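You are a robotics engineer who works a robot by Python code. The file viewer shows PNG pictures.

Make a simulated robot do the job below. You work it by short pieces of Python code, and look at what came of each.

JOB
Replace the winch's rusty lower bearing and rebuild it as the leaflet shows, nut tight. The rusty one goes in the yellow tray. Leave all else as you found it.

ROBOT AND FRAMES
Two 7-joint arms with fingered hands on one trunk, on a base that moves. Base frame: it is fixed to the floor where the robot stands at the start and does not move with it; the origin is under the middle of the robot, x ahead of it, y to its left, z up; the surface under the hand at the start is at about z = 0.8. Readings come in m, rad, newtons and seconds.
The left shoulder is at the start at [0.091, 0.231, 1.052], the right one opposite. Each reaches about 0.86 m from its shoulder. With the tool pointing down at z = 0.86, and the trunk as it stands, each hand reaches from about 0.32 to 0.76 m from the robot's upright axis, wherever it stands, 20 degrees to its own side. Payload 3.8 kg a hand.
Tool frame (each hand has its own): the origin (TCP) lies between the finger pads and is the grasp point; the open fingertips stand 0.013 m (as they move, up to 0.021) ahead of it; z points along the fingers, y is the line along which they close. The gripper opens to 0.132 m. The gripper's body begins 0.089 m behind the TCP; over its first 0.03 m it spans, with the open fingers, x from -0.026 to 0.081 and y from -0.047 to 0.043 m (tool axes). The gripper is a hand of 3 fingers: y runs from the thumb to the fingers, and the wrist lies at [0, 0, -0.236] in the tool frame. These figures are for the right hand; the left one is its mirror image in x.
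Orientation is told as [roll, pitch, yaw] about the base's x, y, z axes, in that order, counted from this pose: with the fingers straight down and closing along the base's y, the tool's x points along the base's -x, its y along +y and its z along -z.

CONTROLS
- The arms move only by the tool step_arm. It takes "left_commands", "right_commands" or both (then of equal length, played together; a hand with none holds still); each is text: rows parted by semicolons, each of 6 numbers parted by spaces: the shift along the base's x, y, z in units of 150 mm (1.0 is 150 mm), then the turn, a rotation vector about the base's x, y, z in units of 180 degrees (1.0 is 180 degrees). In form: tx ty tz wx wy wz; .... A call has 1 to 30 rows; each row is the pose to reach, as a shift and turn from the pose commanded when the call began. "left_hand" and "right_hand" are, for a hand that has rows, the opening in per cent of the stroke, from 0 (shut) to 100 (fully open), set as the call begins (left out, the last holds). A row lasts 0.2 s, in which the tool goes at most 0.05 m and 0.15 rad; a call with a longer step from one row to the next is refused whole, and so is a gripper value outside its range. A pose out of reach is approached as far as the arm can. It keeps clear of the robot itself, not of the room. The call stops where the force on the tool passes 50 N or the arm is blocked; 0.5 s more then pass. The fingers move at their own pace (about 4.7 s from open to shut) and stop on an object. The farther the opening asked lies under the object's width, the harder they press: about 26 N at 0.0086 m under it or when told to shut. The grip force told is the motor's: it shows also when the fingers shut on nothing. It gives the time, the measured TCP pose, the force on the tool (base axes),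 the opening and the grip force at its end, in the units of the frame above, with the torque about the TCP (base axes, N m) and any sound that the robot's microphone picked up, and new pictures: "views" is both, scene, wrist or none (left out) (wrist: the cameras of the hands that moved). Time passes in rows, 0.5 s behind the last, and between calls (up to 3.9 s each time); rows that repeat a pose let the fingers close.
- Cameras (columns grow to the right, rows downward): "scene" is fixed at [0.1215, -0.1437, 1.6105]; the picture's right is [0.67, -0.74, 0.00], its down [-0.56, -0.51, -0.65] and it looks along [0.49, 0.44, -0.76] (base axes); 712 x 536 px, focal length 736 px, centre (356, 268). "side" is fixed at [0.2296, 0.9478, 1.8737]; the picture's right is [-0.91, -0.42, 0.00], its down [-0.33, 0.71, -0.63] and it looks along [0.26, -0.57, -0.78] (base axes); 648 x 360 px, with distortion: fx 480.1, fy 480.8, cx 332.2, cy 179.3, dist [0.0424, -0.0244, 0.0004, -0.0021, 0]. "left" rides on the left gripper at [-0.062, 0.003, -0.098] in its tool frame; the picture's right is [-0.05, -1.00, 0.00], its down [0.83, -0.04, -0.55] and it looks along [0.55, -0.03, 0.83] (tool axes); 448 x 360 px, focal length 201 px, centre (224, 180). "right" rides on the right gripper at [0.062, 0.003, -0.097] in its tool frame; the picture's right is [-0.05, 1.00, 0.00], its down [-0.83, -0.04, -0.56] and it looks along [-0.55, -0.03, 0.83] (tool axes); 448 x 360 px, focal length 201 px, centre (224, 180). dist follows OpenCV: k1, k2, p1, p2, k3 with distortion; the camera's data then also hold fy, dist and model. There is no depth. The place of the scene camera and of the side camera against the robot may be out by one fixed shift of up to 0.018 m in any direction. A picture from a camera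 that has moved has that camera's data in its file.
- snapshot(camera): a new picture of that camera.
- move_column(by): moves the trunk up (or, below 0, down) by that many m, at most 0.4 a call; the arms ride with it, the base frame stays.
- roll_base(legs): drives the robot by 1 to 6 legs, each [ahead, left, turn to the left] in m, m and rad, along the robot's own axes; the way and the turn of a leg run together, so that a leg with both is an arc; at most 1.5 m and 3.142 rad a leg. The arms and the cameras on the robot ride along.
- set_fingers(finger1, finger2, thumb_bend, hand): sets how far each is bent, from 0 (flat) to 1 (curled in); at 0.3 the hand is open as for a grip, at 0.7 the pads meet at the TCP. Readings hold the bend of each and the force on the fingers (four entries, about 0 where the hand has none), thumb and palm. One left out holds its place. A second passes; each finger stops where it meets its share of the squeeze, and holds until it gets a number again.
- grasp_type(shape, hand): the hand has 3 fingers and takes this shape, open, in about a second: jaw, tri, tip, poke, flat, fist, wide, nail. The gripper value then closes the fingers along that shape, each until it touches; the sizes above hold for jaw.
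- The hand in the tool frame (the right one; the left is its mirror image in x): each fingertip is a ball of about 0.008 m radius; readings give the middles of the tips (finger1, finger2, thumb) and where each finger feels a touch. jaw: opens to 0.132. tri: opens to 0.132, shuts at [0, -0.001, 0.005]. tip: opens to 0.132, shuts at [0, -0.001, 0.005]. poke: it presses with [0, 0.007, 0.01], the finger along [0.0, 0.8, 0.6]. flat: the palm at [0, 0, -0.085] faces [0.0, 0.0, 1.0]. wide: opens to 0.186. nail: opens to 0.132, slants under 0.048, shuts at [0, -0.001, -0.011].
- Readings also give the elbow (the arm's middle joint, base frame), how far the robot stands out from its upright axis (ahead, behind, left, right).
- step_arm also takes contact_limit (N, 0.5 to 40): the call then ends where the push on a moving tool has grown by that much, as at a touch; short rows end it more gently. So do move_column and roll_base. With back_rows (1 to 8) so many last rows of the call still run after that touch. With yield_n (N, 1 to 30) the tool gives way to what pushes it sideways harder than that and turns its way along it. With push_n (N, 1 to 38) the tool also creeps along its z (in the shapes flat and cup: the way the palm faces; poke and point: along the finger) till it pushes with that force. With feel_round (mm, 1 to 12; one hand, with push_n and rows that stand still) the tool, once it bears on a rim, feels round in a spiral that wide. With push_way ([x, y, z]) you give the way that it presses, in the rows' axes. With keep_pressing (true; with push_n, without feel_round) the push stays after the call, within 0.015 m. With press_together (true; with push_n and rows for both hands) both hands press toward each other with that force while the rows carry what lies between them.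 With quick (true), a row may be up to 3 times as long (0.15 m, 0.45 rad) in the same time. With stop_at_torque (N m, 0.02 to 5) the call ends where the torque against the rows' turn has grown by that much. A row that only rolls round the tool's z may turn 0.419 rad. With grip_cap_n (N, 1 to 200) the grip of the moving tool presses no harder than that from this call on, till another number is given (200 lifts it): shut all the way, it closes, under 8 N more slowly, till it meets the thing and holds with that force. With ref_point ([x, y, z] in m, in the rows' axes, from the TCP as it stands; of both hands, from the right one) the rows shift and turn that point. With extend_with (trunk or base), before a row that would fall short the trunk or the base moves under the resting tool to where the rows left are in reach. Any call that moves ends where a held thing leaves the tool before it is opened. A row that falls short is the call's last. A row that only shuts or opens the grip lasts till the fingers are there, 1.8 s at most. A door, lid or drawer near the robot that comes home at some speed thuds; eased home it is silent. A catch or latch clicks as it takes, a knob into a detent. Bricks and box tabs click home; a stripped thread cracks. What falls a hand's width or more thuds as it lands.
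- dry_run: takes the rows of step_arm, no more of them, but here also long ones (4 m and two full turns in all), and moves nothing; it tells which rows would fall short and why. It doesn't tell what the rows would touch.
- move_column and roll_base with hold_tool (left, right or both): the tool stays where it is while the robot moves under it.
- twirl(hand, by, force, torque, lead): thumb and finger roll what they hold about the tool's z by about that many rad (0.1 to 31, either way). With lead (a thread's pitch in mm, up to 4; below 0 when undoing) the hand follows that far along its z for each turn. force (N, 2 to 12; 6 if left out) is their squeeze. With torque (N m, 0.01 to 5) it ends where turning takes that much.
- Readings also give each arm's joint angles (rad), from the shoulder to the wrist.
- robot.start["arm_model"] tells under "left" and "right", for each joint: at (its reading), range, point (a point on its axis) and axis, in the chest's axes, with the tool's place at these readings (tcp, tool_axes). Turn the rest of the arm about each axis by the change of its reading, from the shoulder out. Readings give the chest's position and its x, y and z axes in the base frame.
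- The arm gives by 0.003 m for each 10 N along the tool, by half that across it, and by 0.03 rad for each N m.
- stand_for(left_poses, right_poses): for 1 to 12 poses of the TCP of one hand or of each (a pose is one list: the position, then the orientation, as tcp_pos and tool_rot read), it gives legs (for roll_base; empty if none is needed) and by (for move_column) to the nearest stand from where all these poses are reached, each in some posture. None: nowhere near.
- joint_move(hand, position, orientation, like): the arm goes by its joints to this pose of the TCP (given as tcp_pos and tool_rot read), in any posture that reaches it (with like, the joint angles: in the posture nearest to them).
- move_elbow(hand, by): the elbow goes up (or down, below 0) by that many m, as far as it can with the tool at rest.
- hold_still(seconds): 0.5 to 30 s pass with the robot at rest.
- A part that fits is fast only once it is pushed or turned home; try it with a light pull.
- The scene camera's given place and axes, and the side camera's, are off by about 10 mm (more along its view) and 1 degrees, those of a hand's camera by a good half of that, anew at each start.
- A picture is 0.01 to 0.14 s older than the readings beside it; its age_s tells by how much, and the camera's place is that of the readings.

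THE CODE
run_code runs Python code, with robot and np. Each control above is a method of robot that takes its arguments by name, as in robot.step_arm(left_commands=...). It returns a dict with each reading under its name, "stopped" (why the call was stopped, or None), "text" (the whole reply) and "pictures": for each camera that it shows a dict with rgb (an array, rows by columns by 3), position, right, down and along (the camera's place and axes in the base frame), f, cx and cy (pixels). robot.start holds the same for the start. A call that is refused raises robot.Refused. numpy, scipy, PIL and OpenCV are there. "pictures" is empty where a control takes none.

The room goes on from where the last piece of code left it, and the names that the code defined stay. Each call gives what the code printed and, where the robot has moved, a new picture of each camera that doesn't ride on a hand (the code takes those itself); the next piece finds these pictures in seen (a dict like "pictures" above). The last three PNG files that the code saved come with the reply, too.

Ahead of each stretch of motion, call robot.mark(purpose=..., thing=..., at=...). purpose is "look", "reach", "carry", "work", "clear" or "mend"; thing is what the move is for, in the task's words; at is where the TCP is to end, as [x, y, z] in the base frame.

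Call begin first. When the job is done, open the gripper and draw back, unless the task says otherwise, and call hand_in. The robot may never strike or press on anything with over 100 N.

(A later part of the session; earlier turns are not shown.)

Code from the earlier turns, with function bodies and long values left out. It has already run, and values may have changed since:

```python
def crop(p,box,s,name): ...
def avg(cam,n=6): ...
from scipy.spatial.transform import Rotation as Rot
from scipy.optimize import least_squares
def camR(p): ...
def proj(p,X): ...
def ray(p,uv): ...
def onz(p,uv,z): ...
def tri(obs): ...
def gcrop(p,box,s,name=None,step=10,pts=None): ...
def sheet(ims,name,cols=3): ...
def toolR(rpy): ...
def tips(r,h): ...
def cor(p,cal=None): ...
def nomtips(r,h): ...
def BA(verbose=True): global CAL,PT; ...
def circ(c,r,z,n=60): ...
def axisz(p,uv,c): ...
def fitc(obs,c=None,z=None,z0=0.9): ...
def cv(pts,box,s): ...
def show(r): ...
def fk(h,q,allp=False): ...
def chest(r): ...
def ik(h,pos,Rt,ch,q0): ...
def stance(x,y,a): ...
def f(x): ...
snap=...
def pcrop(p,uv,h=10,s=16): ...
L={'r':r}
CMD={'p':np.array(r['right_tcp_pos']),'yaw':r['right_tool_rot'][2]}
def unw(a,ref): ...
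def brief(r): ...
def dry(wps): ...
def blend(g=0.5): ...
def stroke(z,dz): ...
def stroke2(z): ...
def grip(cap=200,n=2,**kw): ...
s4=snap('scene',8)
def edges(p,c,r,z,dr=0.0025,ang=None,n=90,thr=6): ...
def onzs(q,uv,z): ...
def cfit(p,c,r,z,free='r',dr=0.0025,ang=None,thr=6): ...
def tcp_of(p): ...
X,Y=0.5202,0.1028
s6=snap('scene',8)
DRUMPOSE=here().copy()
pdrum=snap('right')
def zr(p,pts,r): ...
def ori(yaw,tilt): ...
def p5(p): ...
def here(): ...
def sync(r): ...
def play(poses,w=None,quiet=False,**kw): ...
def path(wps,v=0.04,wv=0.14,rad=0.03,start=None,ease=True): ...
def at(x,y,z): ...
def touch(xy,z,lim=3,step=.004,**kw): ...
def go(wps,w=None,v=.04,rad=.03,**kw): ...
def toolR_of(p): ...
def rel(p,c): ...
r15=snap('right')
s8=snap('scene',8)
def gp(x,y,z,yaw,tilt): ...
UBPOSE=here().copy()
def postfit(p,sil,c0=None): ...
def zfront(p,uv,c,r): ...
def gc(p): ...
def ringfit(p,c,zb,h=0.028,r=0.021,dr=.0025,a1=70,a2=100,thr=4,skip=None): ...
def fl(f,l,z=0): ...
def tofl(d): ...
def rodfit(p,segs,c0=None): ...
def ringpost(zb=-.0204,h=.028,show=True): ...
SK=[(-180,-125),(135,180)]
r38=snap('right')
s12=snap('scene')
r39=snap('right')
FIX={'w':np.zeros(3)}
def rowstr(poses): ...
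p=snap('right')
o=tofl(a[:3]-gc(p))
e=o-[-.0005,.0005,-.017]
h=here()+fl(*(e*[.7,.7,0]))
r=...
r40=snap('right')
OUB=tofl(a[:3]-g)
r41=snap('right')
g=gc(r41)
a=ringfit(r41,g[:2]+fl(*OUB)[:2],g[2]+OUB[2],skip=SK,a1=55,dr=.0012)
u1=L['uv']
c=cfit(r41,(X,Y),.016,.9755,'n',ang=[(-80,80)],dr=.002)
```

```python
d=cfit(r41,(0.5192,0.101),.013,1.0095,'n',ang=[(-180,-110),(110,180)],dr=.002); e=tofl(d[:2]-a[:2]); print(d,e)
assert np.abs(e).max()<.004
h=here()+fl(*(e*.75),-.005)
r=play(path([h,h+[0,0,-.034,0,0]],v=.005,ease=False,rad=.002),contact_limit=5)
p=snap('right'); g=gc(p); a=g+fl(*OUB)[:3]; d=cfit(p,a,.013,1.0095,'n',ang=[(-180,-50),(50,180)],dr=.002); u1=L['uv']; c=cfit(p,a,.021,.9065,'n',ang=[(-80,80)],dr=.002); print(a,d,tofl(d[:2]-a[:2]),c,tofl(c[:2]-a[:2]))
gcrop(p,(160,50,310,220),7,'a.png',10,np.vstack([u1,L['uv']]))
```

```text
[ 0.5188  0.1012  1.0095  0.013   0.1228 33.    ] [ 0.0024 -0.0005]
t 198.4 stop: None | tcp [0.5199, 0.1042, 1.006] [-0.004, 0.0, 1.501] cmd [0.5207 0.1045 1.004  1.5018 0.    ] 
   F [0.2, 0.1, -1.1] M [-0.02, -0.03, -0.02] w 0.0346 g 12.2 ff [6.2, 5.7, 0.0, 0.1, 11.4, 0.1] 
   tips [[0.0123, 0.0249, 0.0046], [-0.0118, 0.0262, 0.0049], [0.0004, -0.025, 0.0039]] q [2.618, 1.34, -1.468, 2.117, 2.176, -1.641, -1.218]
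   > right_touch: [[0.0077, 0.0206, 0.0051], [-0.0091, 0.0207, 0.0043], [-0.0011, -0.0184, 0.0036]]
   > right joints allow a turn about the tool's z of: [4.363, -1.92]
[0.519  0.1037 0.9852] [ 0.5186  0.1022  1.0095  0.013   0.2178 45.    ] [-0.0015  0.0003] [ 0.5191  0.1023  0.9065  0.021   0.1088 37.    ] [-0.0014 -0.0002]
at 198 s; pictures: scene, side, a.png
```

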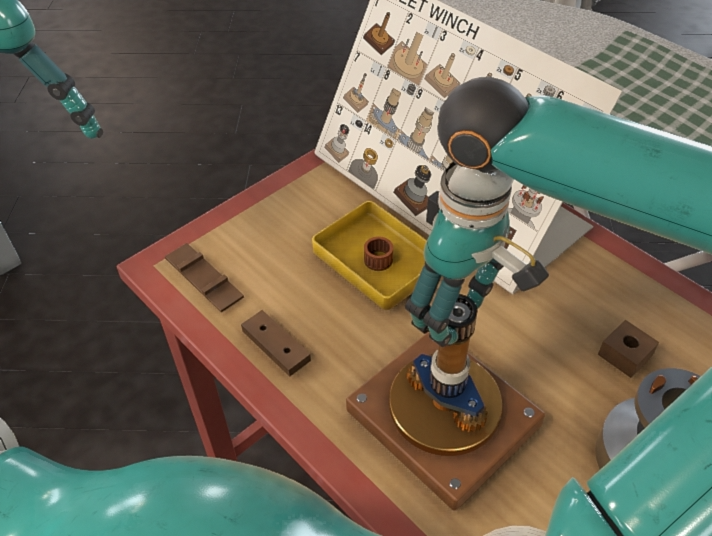

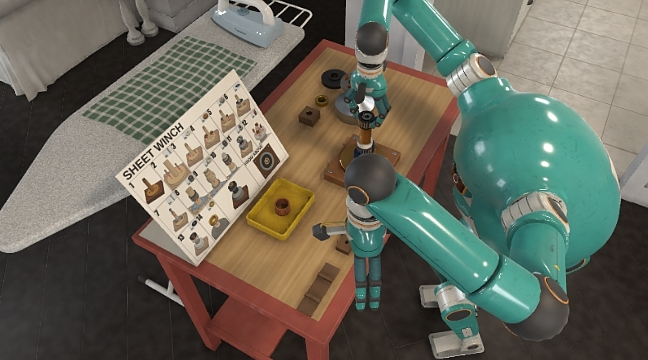

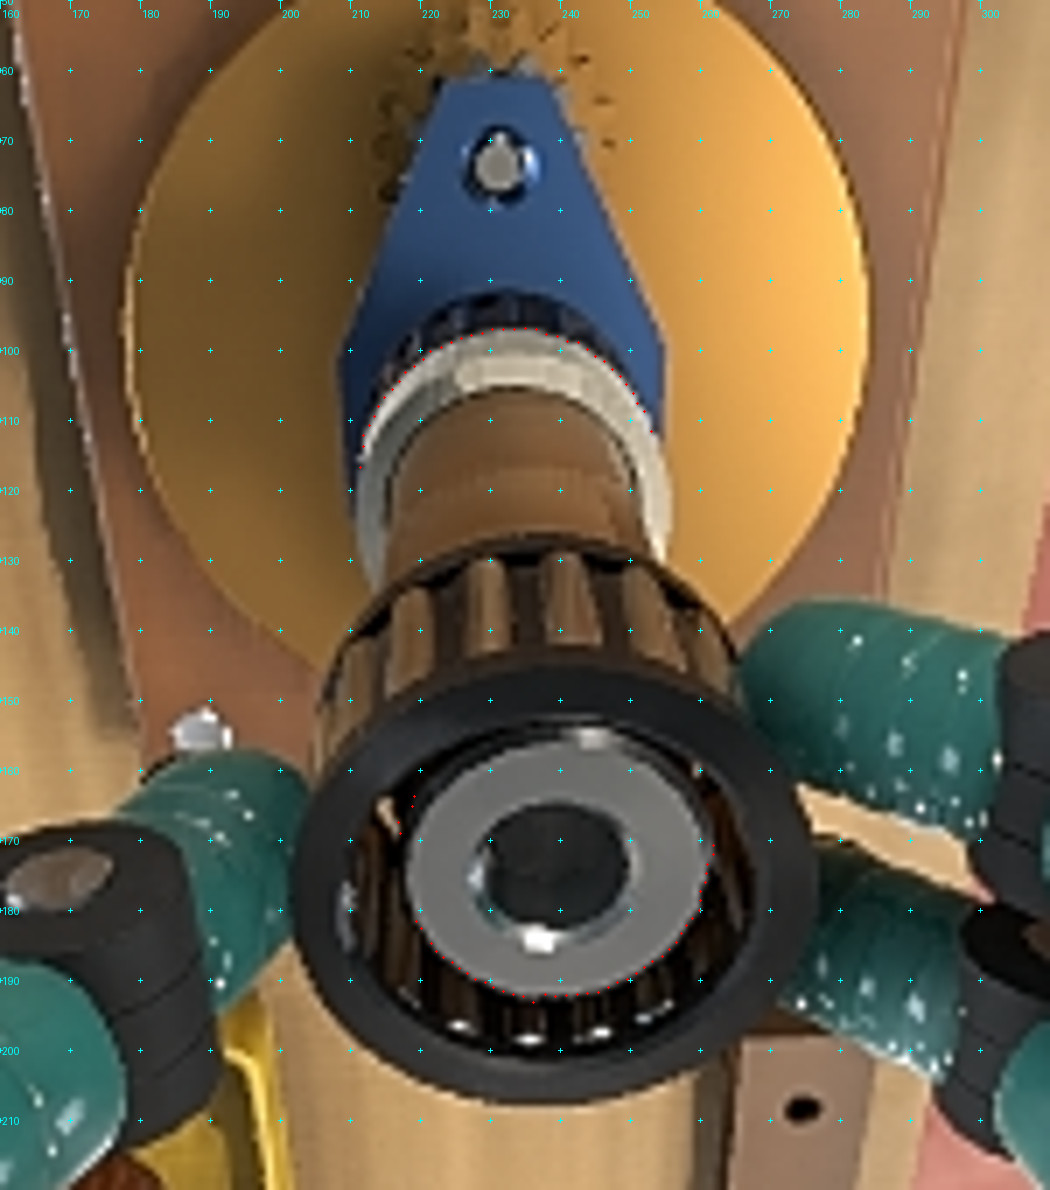

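```python
h=here()+fl(-.0012,0,-.004)
r=play(path([h,h+[0,0,-.068,0,0]],v=.005,ease=False,rad=.002),contact_limit=6)
r42=snap('right'); sheet([gcrop(r15,(170,80,300,330),4,None,10),gcrop(r42,(170,80,300,330),4,None,10)],'a.png',2); print(gc(r42))
```

```text
t 201.9 stop: stopped in row 15 (right hand): the force on the tool changed by as much as was asked; the commanded pose now lies on the row's line, as far along as the tool got | tcp [0.5211, 0.102, 0.9429] [-0.003, 0.002, 1.501] cmd [0.5211 0.102  0.9429 1.5018 0.    ] 
   F [-0.2, -2.7, 0.7] M [-0.02, -0.01, 0.0] w 0.0352 g 12.1 ff [7.3, 6.4, 0.0, 0.1, 11.8, 0.0] 
   tips [[0.0123, 0.0249, 0.0046], [-0.0114, 0.0247, 0.0052], [0.0007, -0.0261, 0.0039]] q [2.512, 1.349, -1.52, 2.232, 2.053, -1.513, -1.176]
   > right_touch: [[0.0088, 0.0205, 0.0045], [-0.0098, 0.0201, 0.0052], [-0.0013, -0.02, 0.0047]]
   > right joints allow a turn about the tool's z of: [4.189, -1.92]
   > stopped in row 15 (right hand): the force on the tool changed by as much as was asked; the commanded pose now lies on the row's line, as far along as the tool got
[0.5215 0.1029 0.9368]
at 202 s; pictures: scene, side, a.png
```

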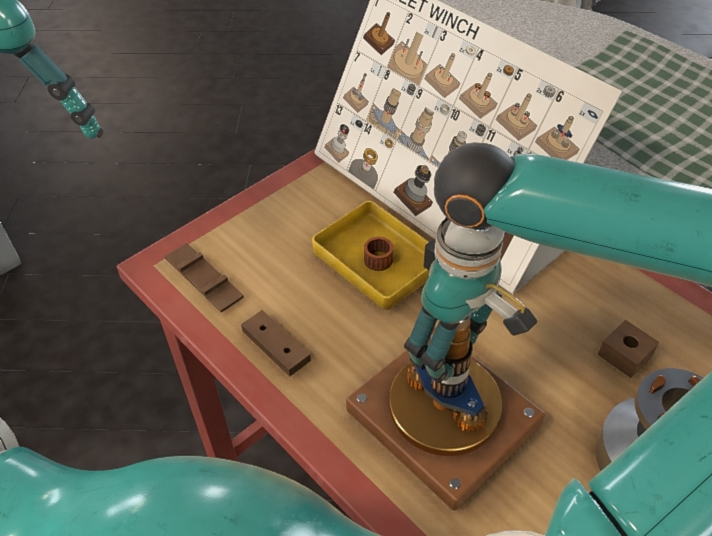

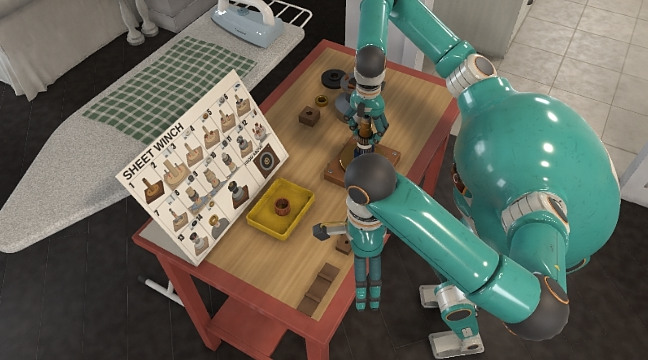

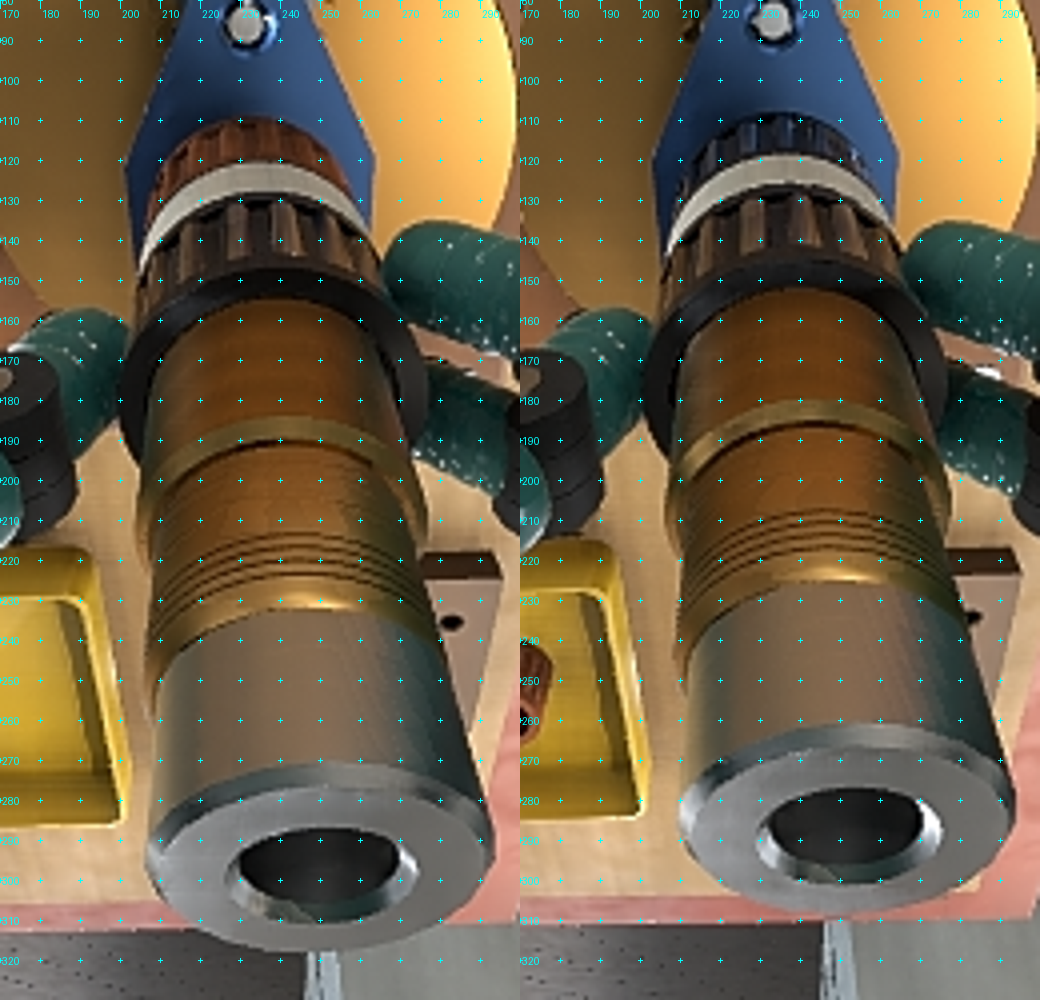

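```python
robot.mark(purpose='clear',thing='upper bearing',at=[X,Y,1.04])
play([here()],w=0.056); blend(.6)
assert L['r']['right_width']>.05
robot.mark(purpose='reach',thing='winch drum',at=[*DRUMPOSE[:2],0.911])
cd=cfit(pdrum,DRUMPOSE[:2],.0215,.922,'z',dr=.003); print(cd, cfit(pdrum,cd,.046,.922,'z',dr=.002,ang=[(-180,-110),(110,180),(-60,60)]))
DR=cd[:2]
FIX['w']=-fl(-0.003,0.001)[:3]
go([at(*CMD['p'][:2],1.045),(0.58,0.0,1.04,0.9),(*DR,1.0,0.3),(*DR,0.96,0.3)],rad=.02,v=.035,w=0.108); FIX['w']=np.zeros(3)
r43=snap('right'); c=cfit(r43,DR,.0215,.922,'n',dr=.003); u1=L['uv']; c2=cfit(r43,c,.046,.922,'z',dr=.002,ang=[(-180,-50),(50,180)]); print(gc(r43),c,c2,tofl(c[:3]-gc(r43)))
gcrop(r43,(100,30,380,250),4,'a.png',20,np.vstack([u1,L['uv']]))
s13=snap('scene',8); sheet([gcrop(s6,(400,290,500,440),6,None,10),gcrop(s13,(400,290,500,440),6,None,10)],'b.png',2)
```

```text
t 203.1 stop: None | tcp [0.5202, 0.1046, 0.9424] [-0.003, 0.0, 1.501] cmd [0.5211 0.102  0.9429 1.5018 0.    ] 
   F [0.2, -1.2, 0.6] M [0.01, 0.02, 0.0] w 0.0551 g 0.2 ff [0.0, 0.0, 0.1, 0.1, 0.0, 0.0] 
   tips [[0.0115, 0.036, 0.0053], [-0.0117, 0.0344, 0.0056], [0.0004, -0.0365, 0.005]] q [2.512, 1.347, -1.518, 2.234, 2.053, -1.511, -1.175]
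   > right_mean force: [-0.26, -1.03, 0.26]
   > right joints allow a turn about the tool's z of: [4.189, -1.92]
[ 0.6361 -0.1114  0.9226  0.0215  0.0653 89.    ] [ 0.6359 -0.1115  0.923   0.046   0.0658 56.    ]
t 206.3 stop: None | tcp [0.6358, -0.1114, 0.9609] [-0.001, -0.002, 0.303] cmd [ 0.6361 -0.1114  0.96    0.3     0.    ] 
   F [0.6, 0.4, -0.2] M [-0.02, -0.01, 0.02] w 0.109 g 0.1 ff [0.1, 0.0, 0.1, 0.0, 0.1, 0.0] 
   tips [[0.0127, 0.0623, 0.0062], [-0.0119, 0.0629, 0.0059], [-0.0001, -0.063, 0.0039]] q [2.442, 2.014, -1.536, 2.1, 1.953, -1.784, -0.735]
   > right joints allow a turn about the tool's z of: [3.665, -2.269]
[ 0.6374 -0.1121  0.9554] [ 0.6358 -0.1112  0.922   0.0215  0.1319 88.    ] [ 0.6353 -0.1115  0.9234  0.046   0.0915 62.    ] [-0.0013  0.0013 -0.0334]
at 206 s; pictures: scene, side, a.png, b.png
```

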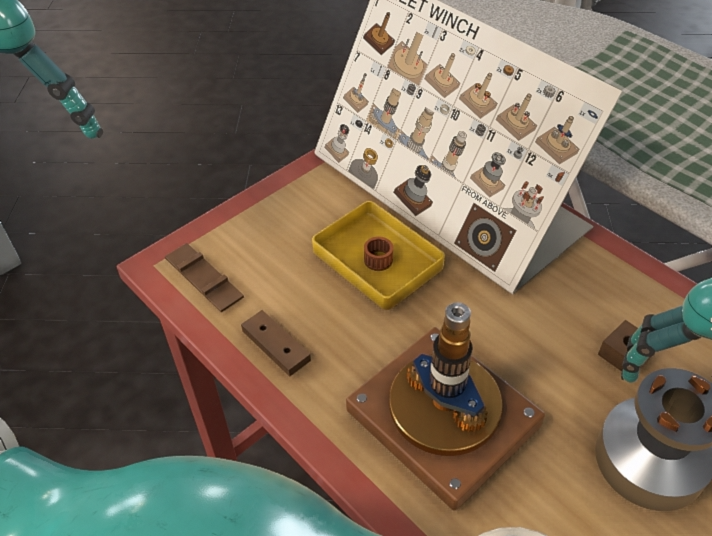

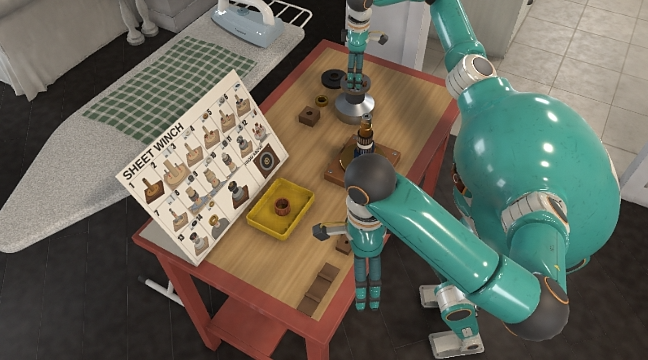

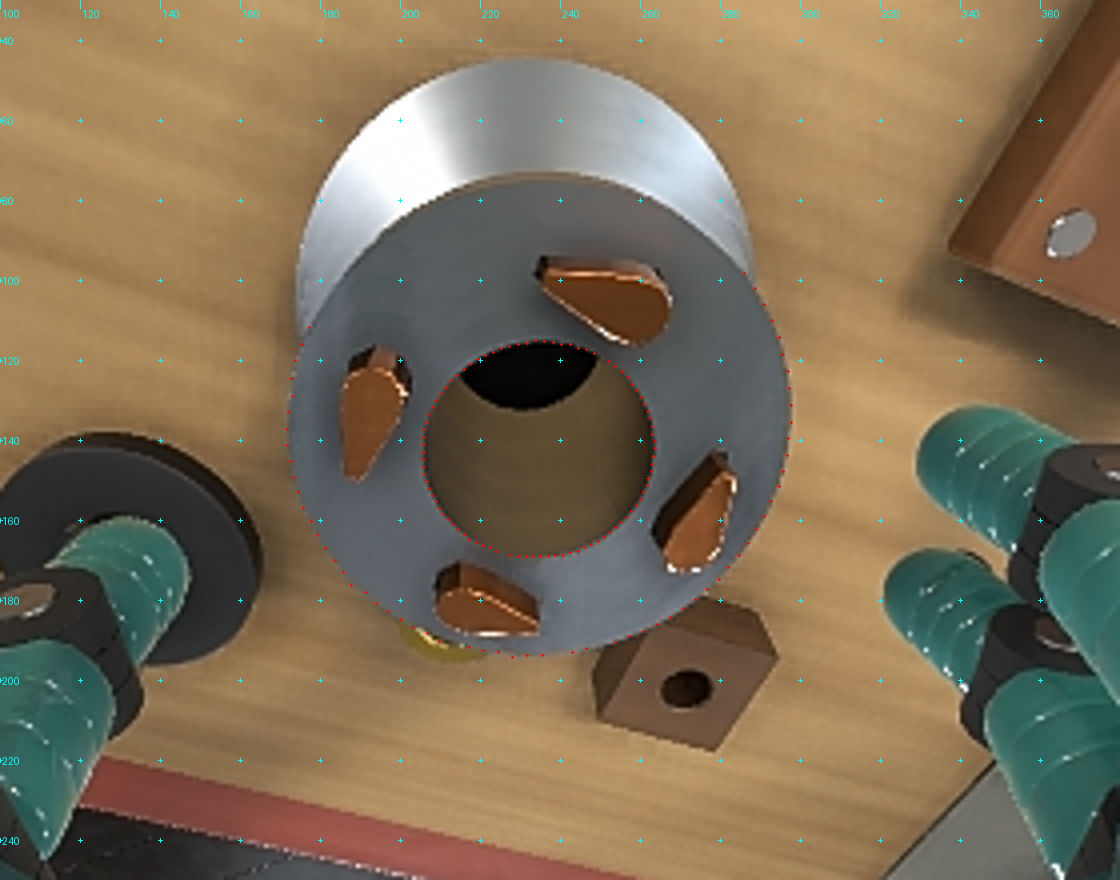

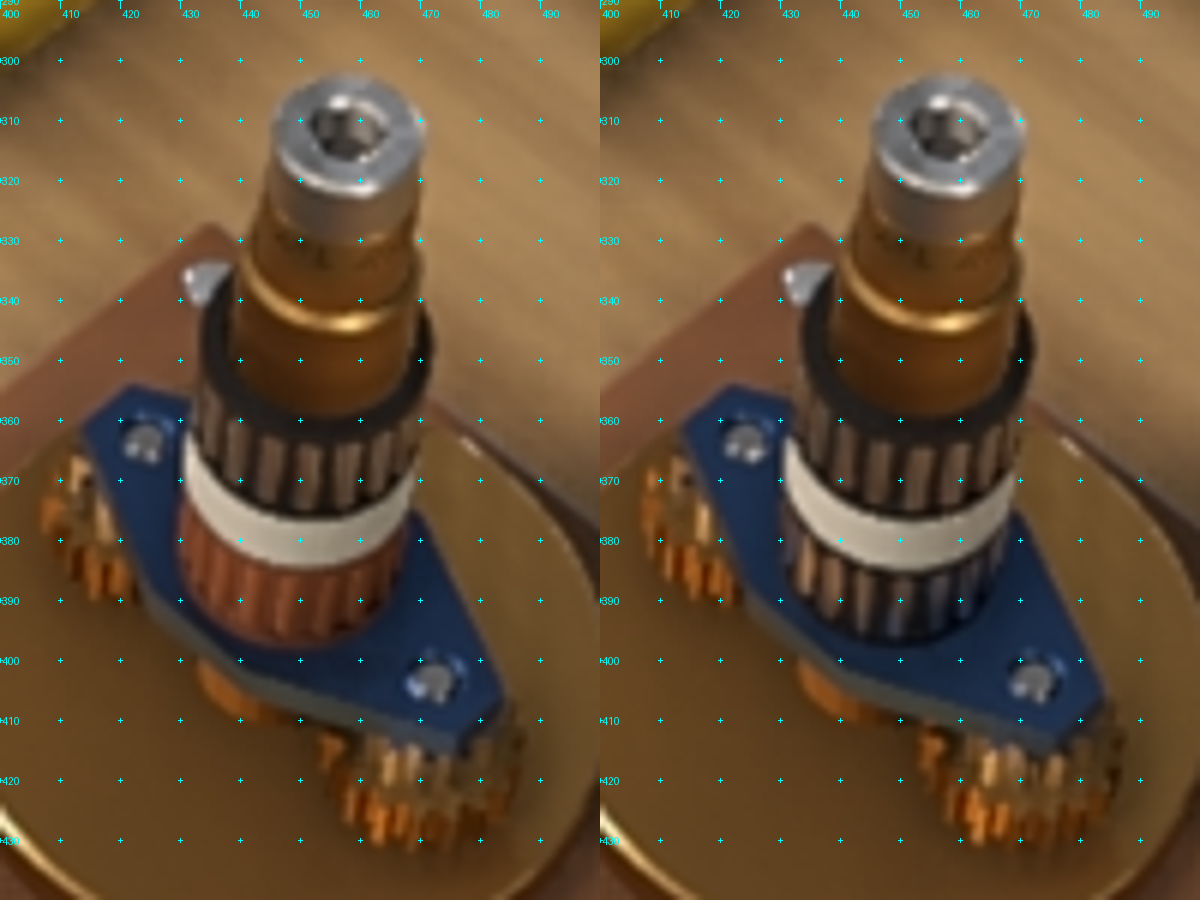

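```python
play(path([here()+fl(-.0008,.0006,-.048)],v=.02),w=0.103)
p=snap('right'); c=cfit(p,DR,.0215,.923,'z',dr=.003); o=tofl(c[:3]-gc(p)); print(c,o)
e=o-[-.0005,.0003,.016]; print('err',e); assert np.abs(e).max()<.005
h=here()+fl(*(e*.7))
r=play([h]*6,w=0,grip_cap_n=200)
if r['right_finger forces'][4]<20: r=play([h]*3)
r44=snap('right'); c=cfit(r44,DR,.0215,.923,'z',dr=.003); print(c,tofl(c[:3]-gc(r44))); gcrop(r44,(100,30,380,270),4,'a.png',20)
```

```text
t 207.6 stop: None | tcp [0.6363, -0.1107, 0.9109] [-0.001, -0.002, 0.305] cmd [ 0.6351 -0.111   0.912   0.3     0.    ] 
   F [0.4, 0.8, 0.6] M [0.02, 0.01, -0.01] w 0.0995 g 0.1 ff [0.0, 0.1, 0.2, 0.1, 0.1, 0.0] 
   tips [[0.0117, 0.0584, 0.005], [-0.0116, 0.0588, 0.005], [0.0006, -0.0605, 0.0039]] q [2.342, 2.04, -1.597, 2.175, 1.88, -1.634, -0.738]
   > right joints allow a turn about the tool's z of: [3.665, -2.269]
[ 0.6338 -0.1106  0.9238  0.0215  0.0604 90.    ] [-0.0014 -0.0001  0.0177]
err [-0.0009 -0.0004  0.0017]
t 209.3 stop: None | tcp [0.6345, -0.1109, 0.9127] [-0.005, -0.003, 0.301] cmd [ 0.6346 -0.1114  0.9132  0.3     0.    ] 
   F [-0.4, 1.2, 0.0] M [-0.17, -0.08, -0.01] w 0.0789 g 26.0 ff [12.5, 13.0, 0.1, 0.1, 25.6, 0.0] 
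   tips [[0.012, 0.047, 0.0051], [-0.0124, 0.0481, 0.0042], [-0.0003, -0.0518, 0.0048]] q [2.344, 2.04, -1.592, 2.18, 1.881, -1.642, -0.73]
   > right_mean force: [-0.46, 1.04, -0.19]
   > right_touch: [[0.0106, 0.0428, 0.0018], [-0.0111, 0.0417, 0.0036], [-0.0015, -0.0468, 0.0016]]
   > right joints allow a turn about the tool's z of: [3.665, -2.269]
[ 0.6359 -0.1106  0.9238  0.0215  0.0625 89.    ] [ 0.0003 -0.0007  0.0161]
at 209 s; pictures: scene, side, a.png
```

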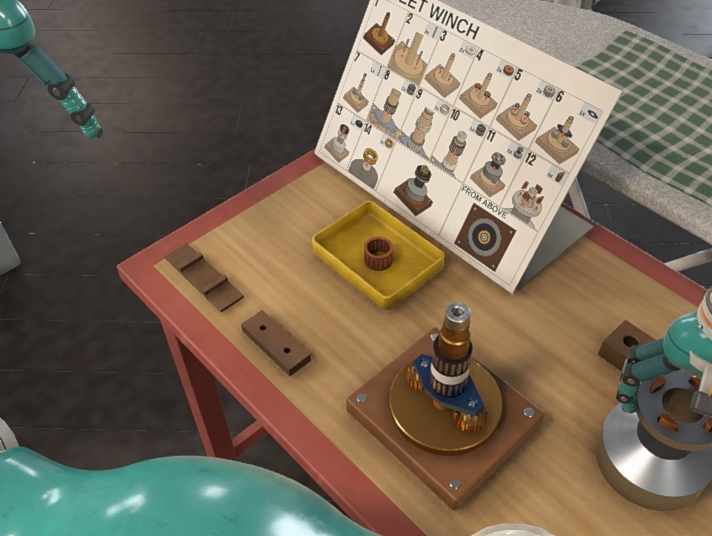

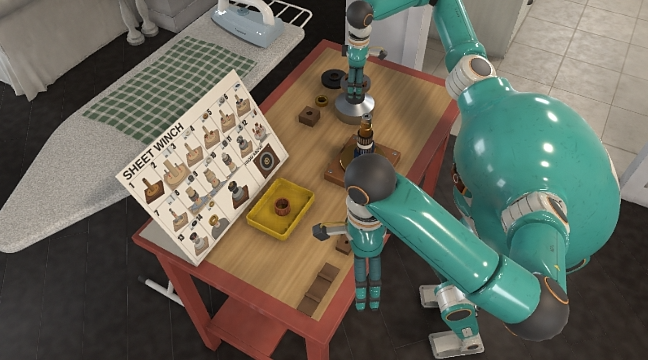

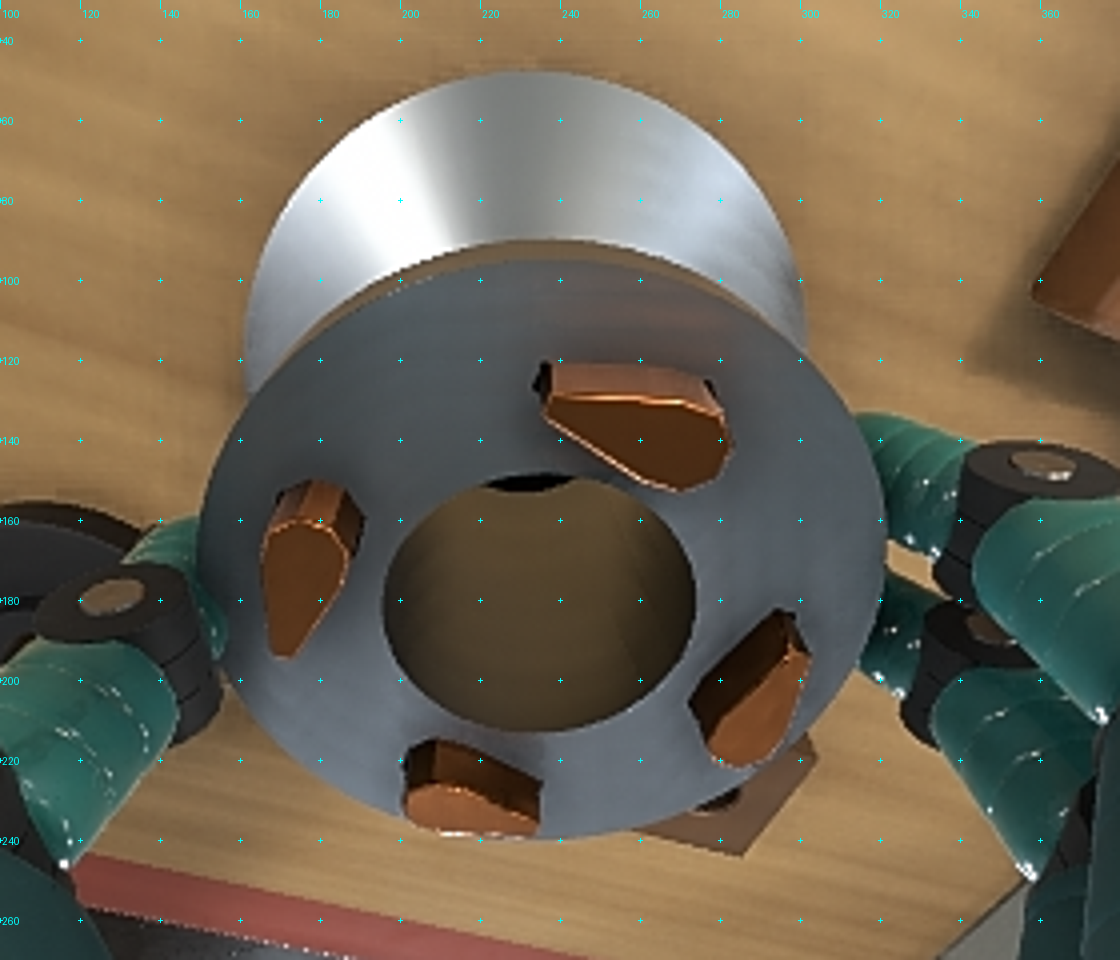

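```python
robot.mark(purpose='carry',thing='winch drum',at=[X,Y,0.955])
r=go([at(*CMD['p'][:2],1.0),at(.62,-.04,1.085),at(.59,.025,1.139),at(X,Y,1.139),at(X,Y,1.12)],v=.022,rad=.015)
r45=snap('right'); gcrop(r45,(100,30,380,270),4,'a.png',20)
s14=snap('scene',8)
def drumfit(ps,x0):
    # x: top centre (3), slope of the axis going down (2)
    C=[(.046,0.,[(-180,180)]),(.0215,0.,[(-180,180)]),(.062,.0825,[(-110,110)]),(.062,.1215,[(-65,65)]),(.046,.012,[(-55,55)])]
    x=np.array(x0,float)
    for dr in (.0035,.002,.001):
        E=[]
        for p in ps:
            for rr,dz,an in C:
                if p['name']=='right':
                    if dz>.1: continue
                    if dz>.05: an=[(-85,85)]
                uv=edges(p,x[:2]+x[3:5]*dz,rr,x[2]-dz,min(dr,.002) if rr==.046 else dr,an,thr=5)
                if len(uv): q=cor(p); d=np.stack([(uv[:,0]-q['cx'])/q['f'],(uv[:,1]-q['cy'])/q['f'],np.ones(len(uv))],1)@camR(q).T; E.append((q['position'],d,rr,dz,uv))
        def f(y):
            n=np.array([y[3],y[4],-1]); n/=np.linalg.norm(n); o=[]
            for c0,d,rr,dz,uv in E:
                c=y[:3]+n*dz; t=((c-c0)@n)/(d@n); o.append(np.linalg.norm(c0+d*t[:,None]-c,axis=1)-rr)
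            return np.concatenate(o)*1000
        s=least_squares(f,x,loss='cauchy',f_scale=.3,x_scale=[.001]*3+[.01]*2); x=s.x
    L['uv']=np.vstack([e[4] for e in E]); return np.array([*x,np.median(np.abs(s.fun))])
print('seated, scene',drumfit([s4],[X,Y,.966,0,0]))
print('now, scene',drumfit([s14],[X,Y,1.131,0,0])); gcrop(s14,(370,170,560,400),5,'b.png',20,L['uv'])
print('table, hand',drumfit([r44],[*gc(r44)[:2],.923,0,0]),gc(r44))
print('now, hand',drumfit([r45],[*gc(r45)[:2],gc(r45)[2]+.016,0,0]),gc(r45))
```

```text
t 213.6 stop: None | tcp [0.522, 0.1013, 1.1183] [-0.001, -0.004, 0.302] cmd [0.5202 0.1028 1.12   0.3    0.    ] 
   F [-0.1, -0.2, -9.0] M [-0.02, 0.02, 0.01] w 0.0794 g 26.5 ff [12.7, 13.8, 0.0, 0.0, 26.6, 0.1] 
   tips [[0.012, 0.047, 0.0051], [-0.0124, 0.0481, 0.0042], [-0.0003, -0.0518, 0.0048]] q [2.765, 1.269, -1.377, 1.827, 2.313, -1.902, -0.075]
   > right_touch: [[0.0106, 0.0433, 0.0022], [-0.01, 0.0436, 0.0031], [-0.0012, -0.0477, 0.0009]]
   > right joints allow a turn about the tool's z of: [3.142, -2.967]
seated, scene [ 0.5199  0.1023  0.9661 -0.0107 -0.0036  0.2048]
now, scene [ 0.5241  0.1007  1.1276 -0.02    0.0049  0.1985]
table, hand [ 0.6358 -0.1107  0.924   0.0041 -0.0002  0.092 ] [ 0.6354 -0.1101  0.9077]
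now, hand [ 0.5238  0.1017  1.1282 -0.0055  0.006   0.0914] [0.5233 0.1023 1.1124]
at 214 s; pictures: scene, side, a.png, b.png
```

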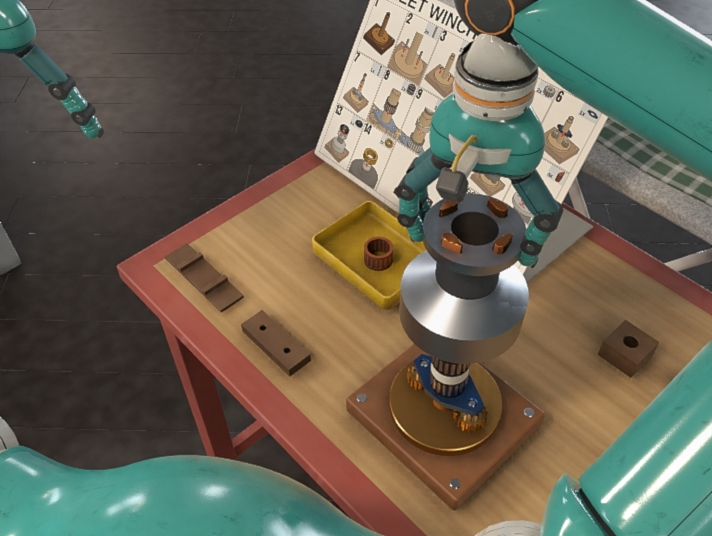

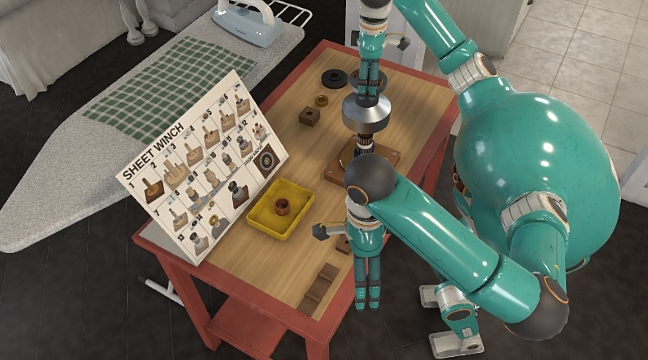

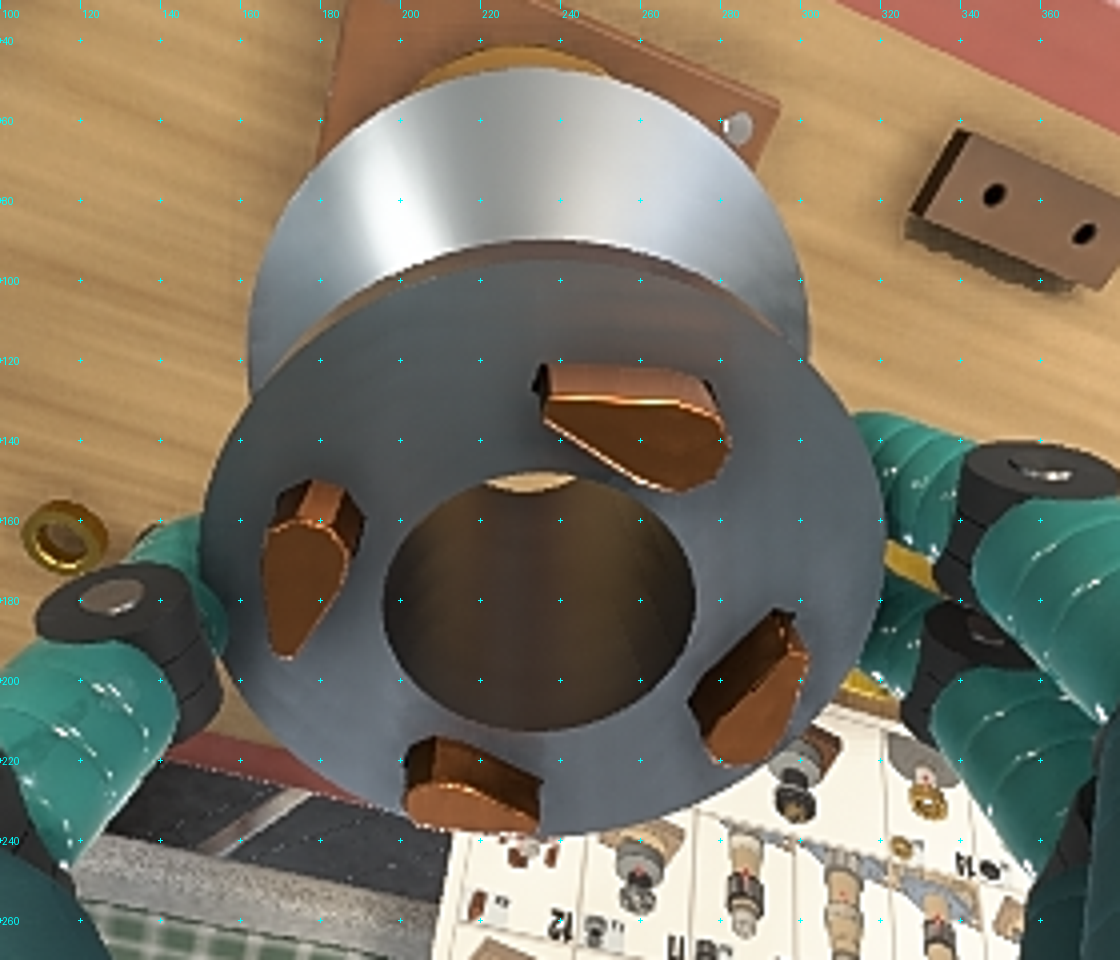

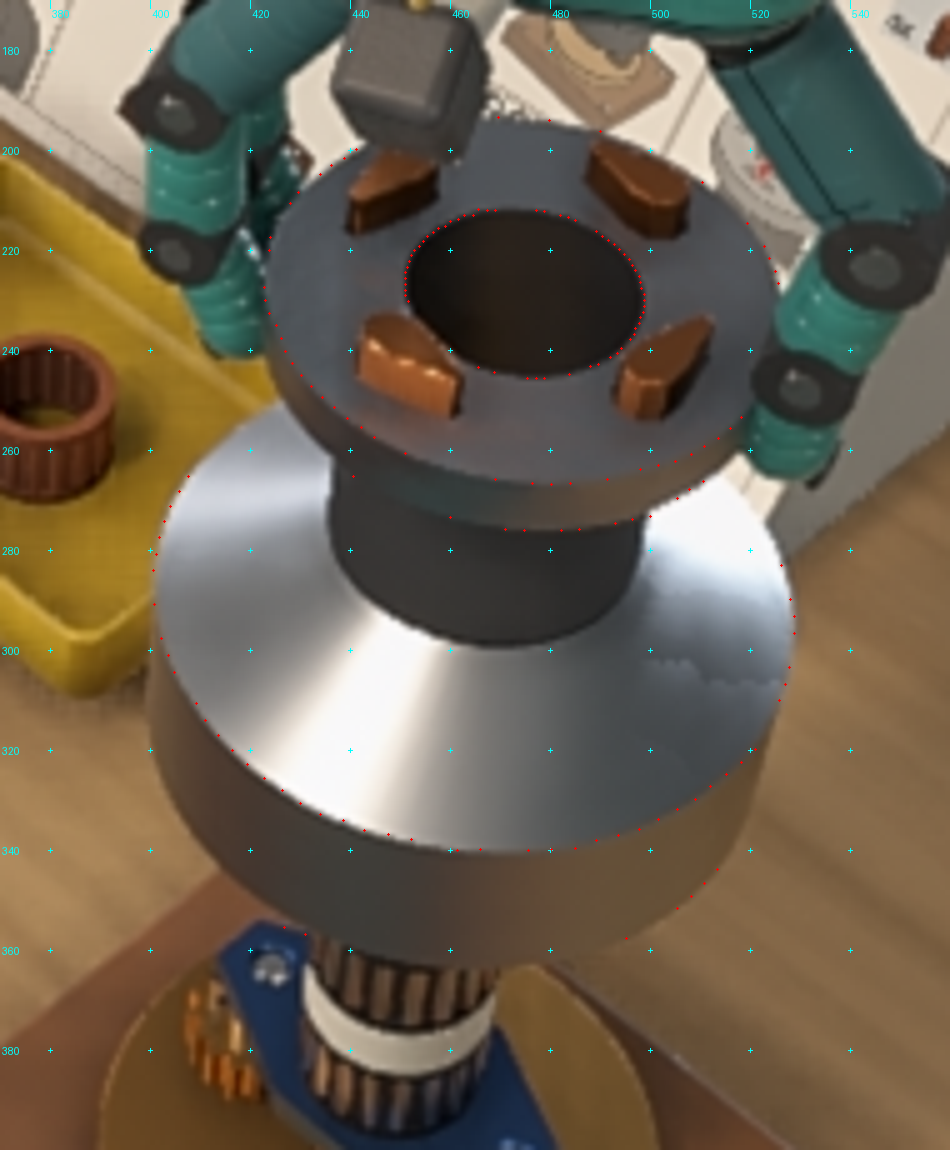

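```python
FIX['w']=np.array([-0.006,-0.008,0])
h=here()+[-.0027,.0008,-.02,0,0]
r=play(path([h,h+[0,0,-.066,0,0]],v=.012,rad=.005)); FIX['w']=np.zeros(3)
r46=snap('right'); s15=snap('scene',8); g=gc(r46)
a=drumfit([s15],[X,Y,g[2]+.016,-.01,0]); print('scene',a,'mouth',a[:2]+a[3:5]*.085,'ref',np.array([.5199,.1023])+np.array([-.0107,-.0036])*.085); gcrop(s15,(370,230,540,460),5,'b.png',20,L['uv'])
b=drumfit([r46],[*g[:2],g[2]+.016,0,0]); print('hand',b,g)
gcrop(r46,(100,30,380,270),4,'a.png',20,proj(cor(r46),circ(b,.013,1.0095)))
print(cfit(r46,b,.013,1.0095,'n',ang=[(-180,-100),(100,180)],dr=.003,thr=3))
```

```text
t 215.8 stop: None | tcp [0.5173, 0.1024, 1.032] [-0.009, -0.005, 0.305] cmd [0.5175 0.1036 1.034  0.3    0.    ] 
   F [-0.3, -0.2, -9.4] M [0.0, -0.01, -0.03] w 0.0794 g 25.9 ff [12.9, 13.5, 0.1, 0.0, 26.5, 0.0] 
   tips [[0.012, 0.047, 0.0051], [-0.0124, 0.0481, 0.0042], [-0.0003, -0.0518, 0.0048]] q [2.651, 1.325, -1.424, 2.065, 2.222, -1.712, -0.016]
   > right_touch: [[0.0103, 0.0431, 0.0029], [-0.0113, 0.044, 0.0031], [-0.001, -0.0468, 0.0011]]
   > right joints allow a turn about the tool's z of: [3.142, -3.142]
scene [ 0.52    0.1023  1.0413 -0.0194 -0.0023  0.2597] mouth [0.5184 0.1022] ref [0.519 0.102]
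hand [0.5195 0.1015 1.0442 0.0032 0.0011 0.0881] [0.5191 0.102  1.0283]
[ 0.5202  0.1019  1.0095  0.013   0.1627 41.    ]
at 216 s; pictures: scene, side, b.png, a.png
```

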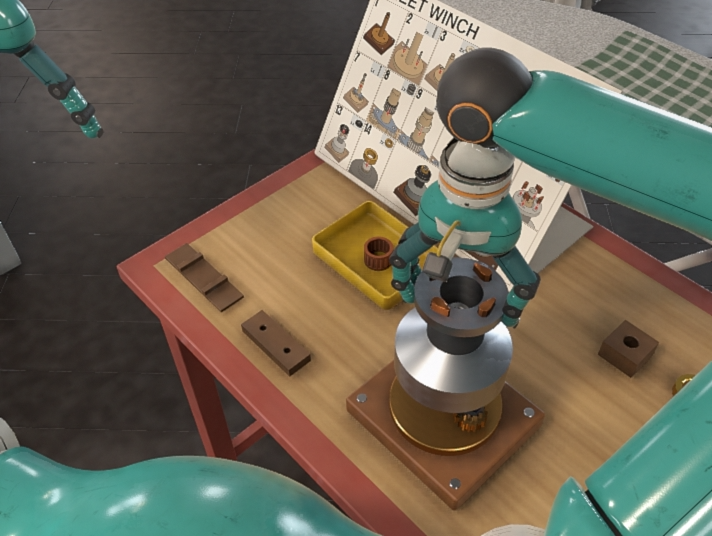

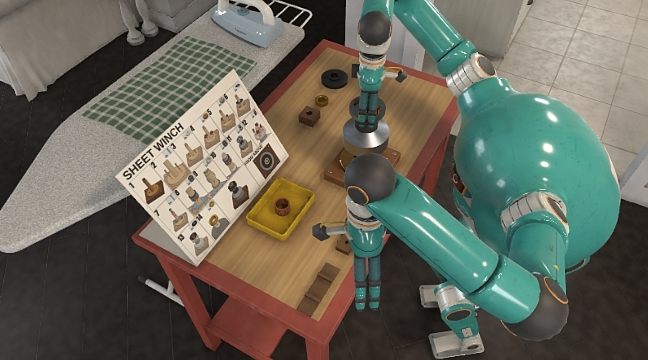

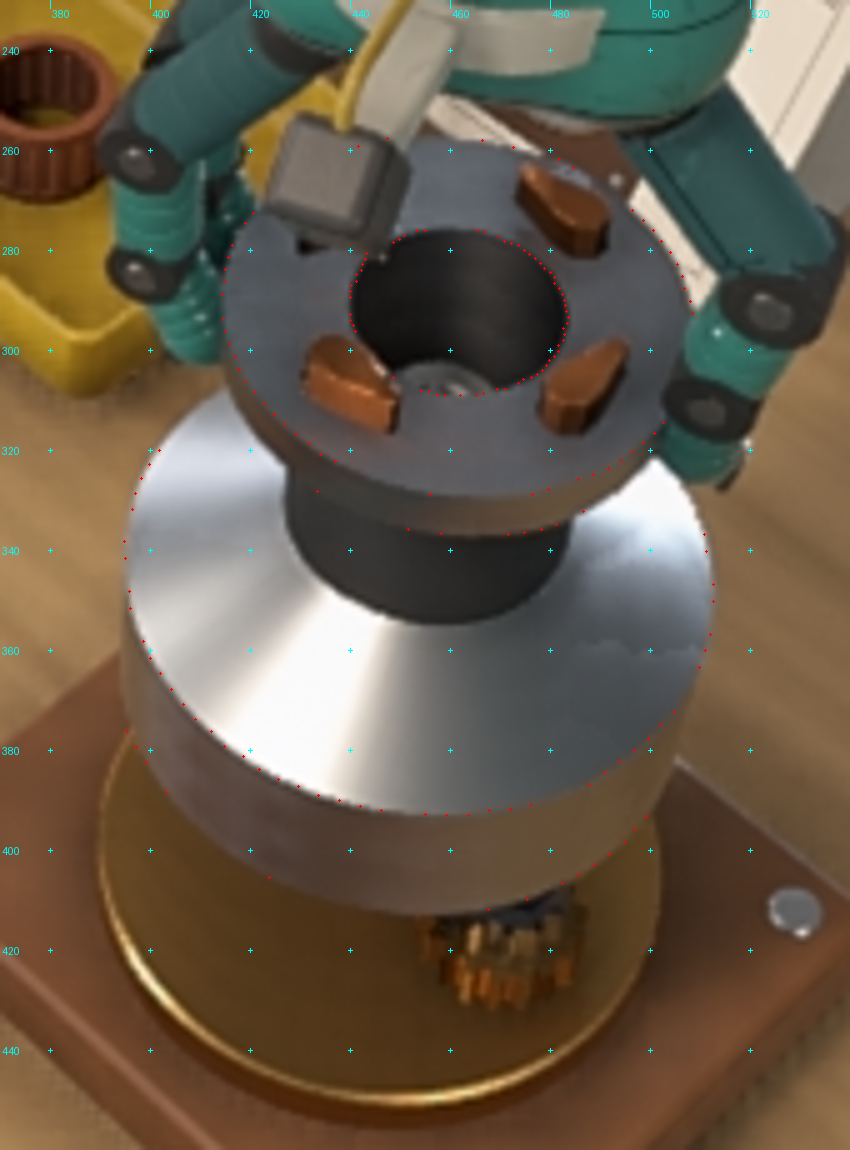

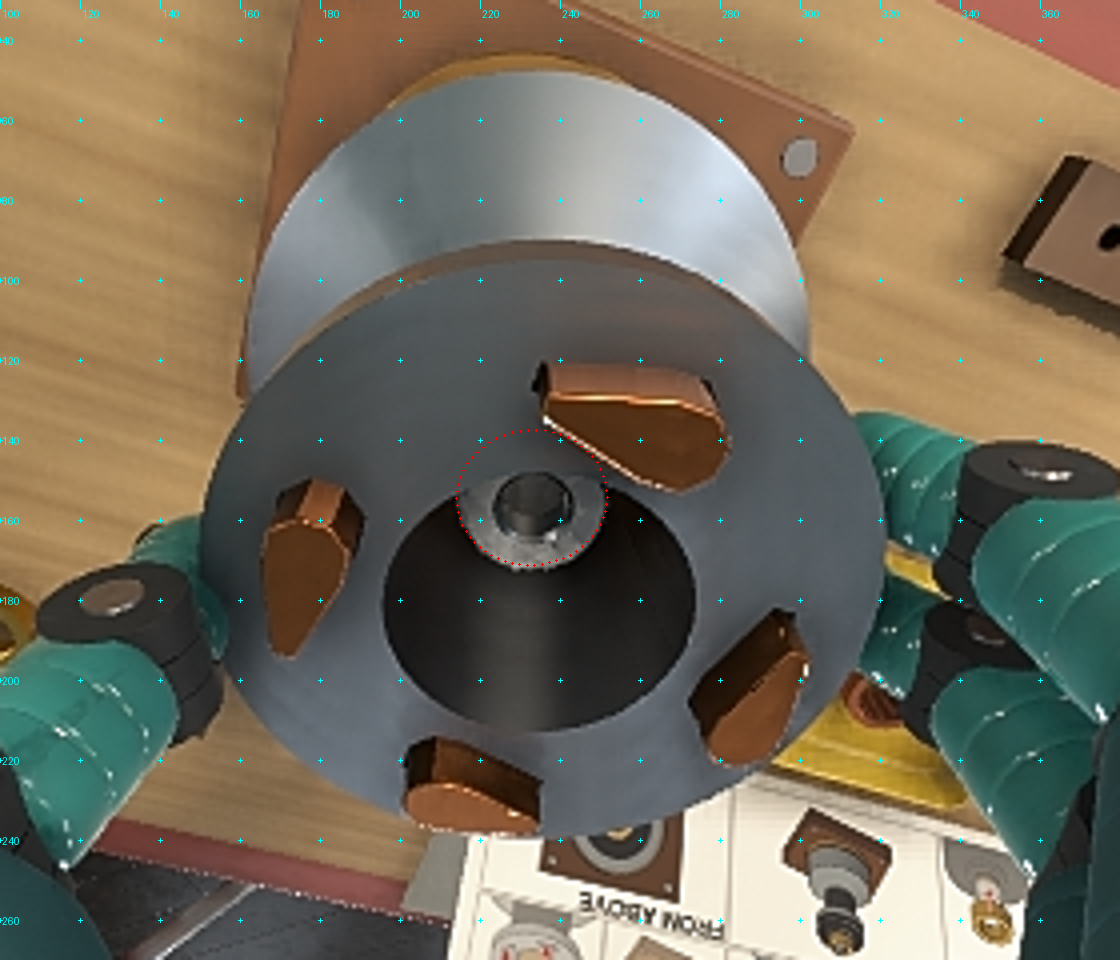

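```python
h=here()+[.0006,.0001,-.004,0,0]
r=play(path([h,at(h[0],h[1],0.950)],v=.005,rad=.002,ease=False),contact_limit=7)
r47=snap('right'); s16=snap('scene',8); g=gc(r47)
a=drumfit([s16],[X,Y,g[2]+.016,-.01,0]); print('scene',a); gcrop(s16,(370,260,540,470),5,'b.png',20)
b=drumfit([r47],[*g[:2],g[2]+.016,0,0]); print('hand',b,g)
gcrop(r47,(100,30,380,290),4,'a.png',20)
```

```text
t 219.8 stop: stopped in row 17 (right hand): the force on the tool changed by as much as was asked; the commanded pose now lies on the row's line, as far along as the tool got | tcp [0.5193, 0.1019, 0.9575] [-0.011, -0.005, 0.304] cmd [0.5193 0.1019 0.9575 0.3    0.    ] 
   F [-1.9, 0.4, -7.1] M [-0.12, -0.02, 0.01] w 0.0785 g 26.6 ff [13.0, 13.9, 0.0, 0.0, 26.9, 0.0] 
   tips [[0.012, 0.047, 0.0051], [-0.0124, 0.0481, 0.0042], [0.0003, -0.0511, 0.0044]] q [2.525, 1.342, -1.487, 2.213, 2.082, -1.555, 0.028]
   > right_touch: [[0.0116, 0.043, 0.0009], [-0.0111, 0.0432, 0.0014], [-0.0008, -0.0464, 0.0009]]
   > right joints allow a turn about the tool's z of: [3.142, -3.142]
   > stopped in row 17 (right hand): the force on the tool changed by as much as was asked; the commanded pose now lies on the row's line, as far along as the tool got
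scene [ 0.5203  0.1018  0.9689 -0.0172  0.0012  0.266 ]
hand [ 0.5216  0.1033  0.9685 -0.0051  0.009   0.0897] [0.5213 0.1035 0.9516]
at 220 s; pictures: scene, side, b.png, a.png
```

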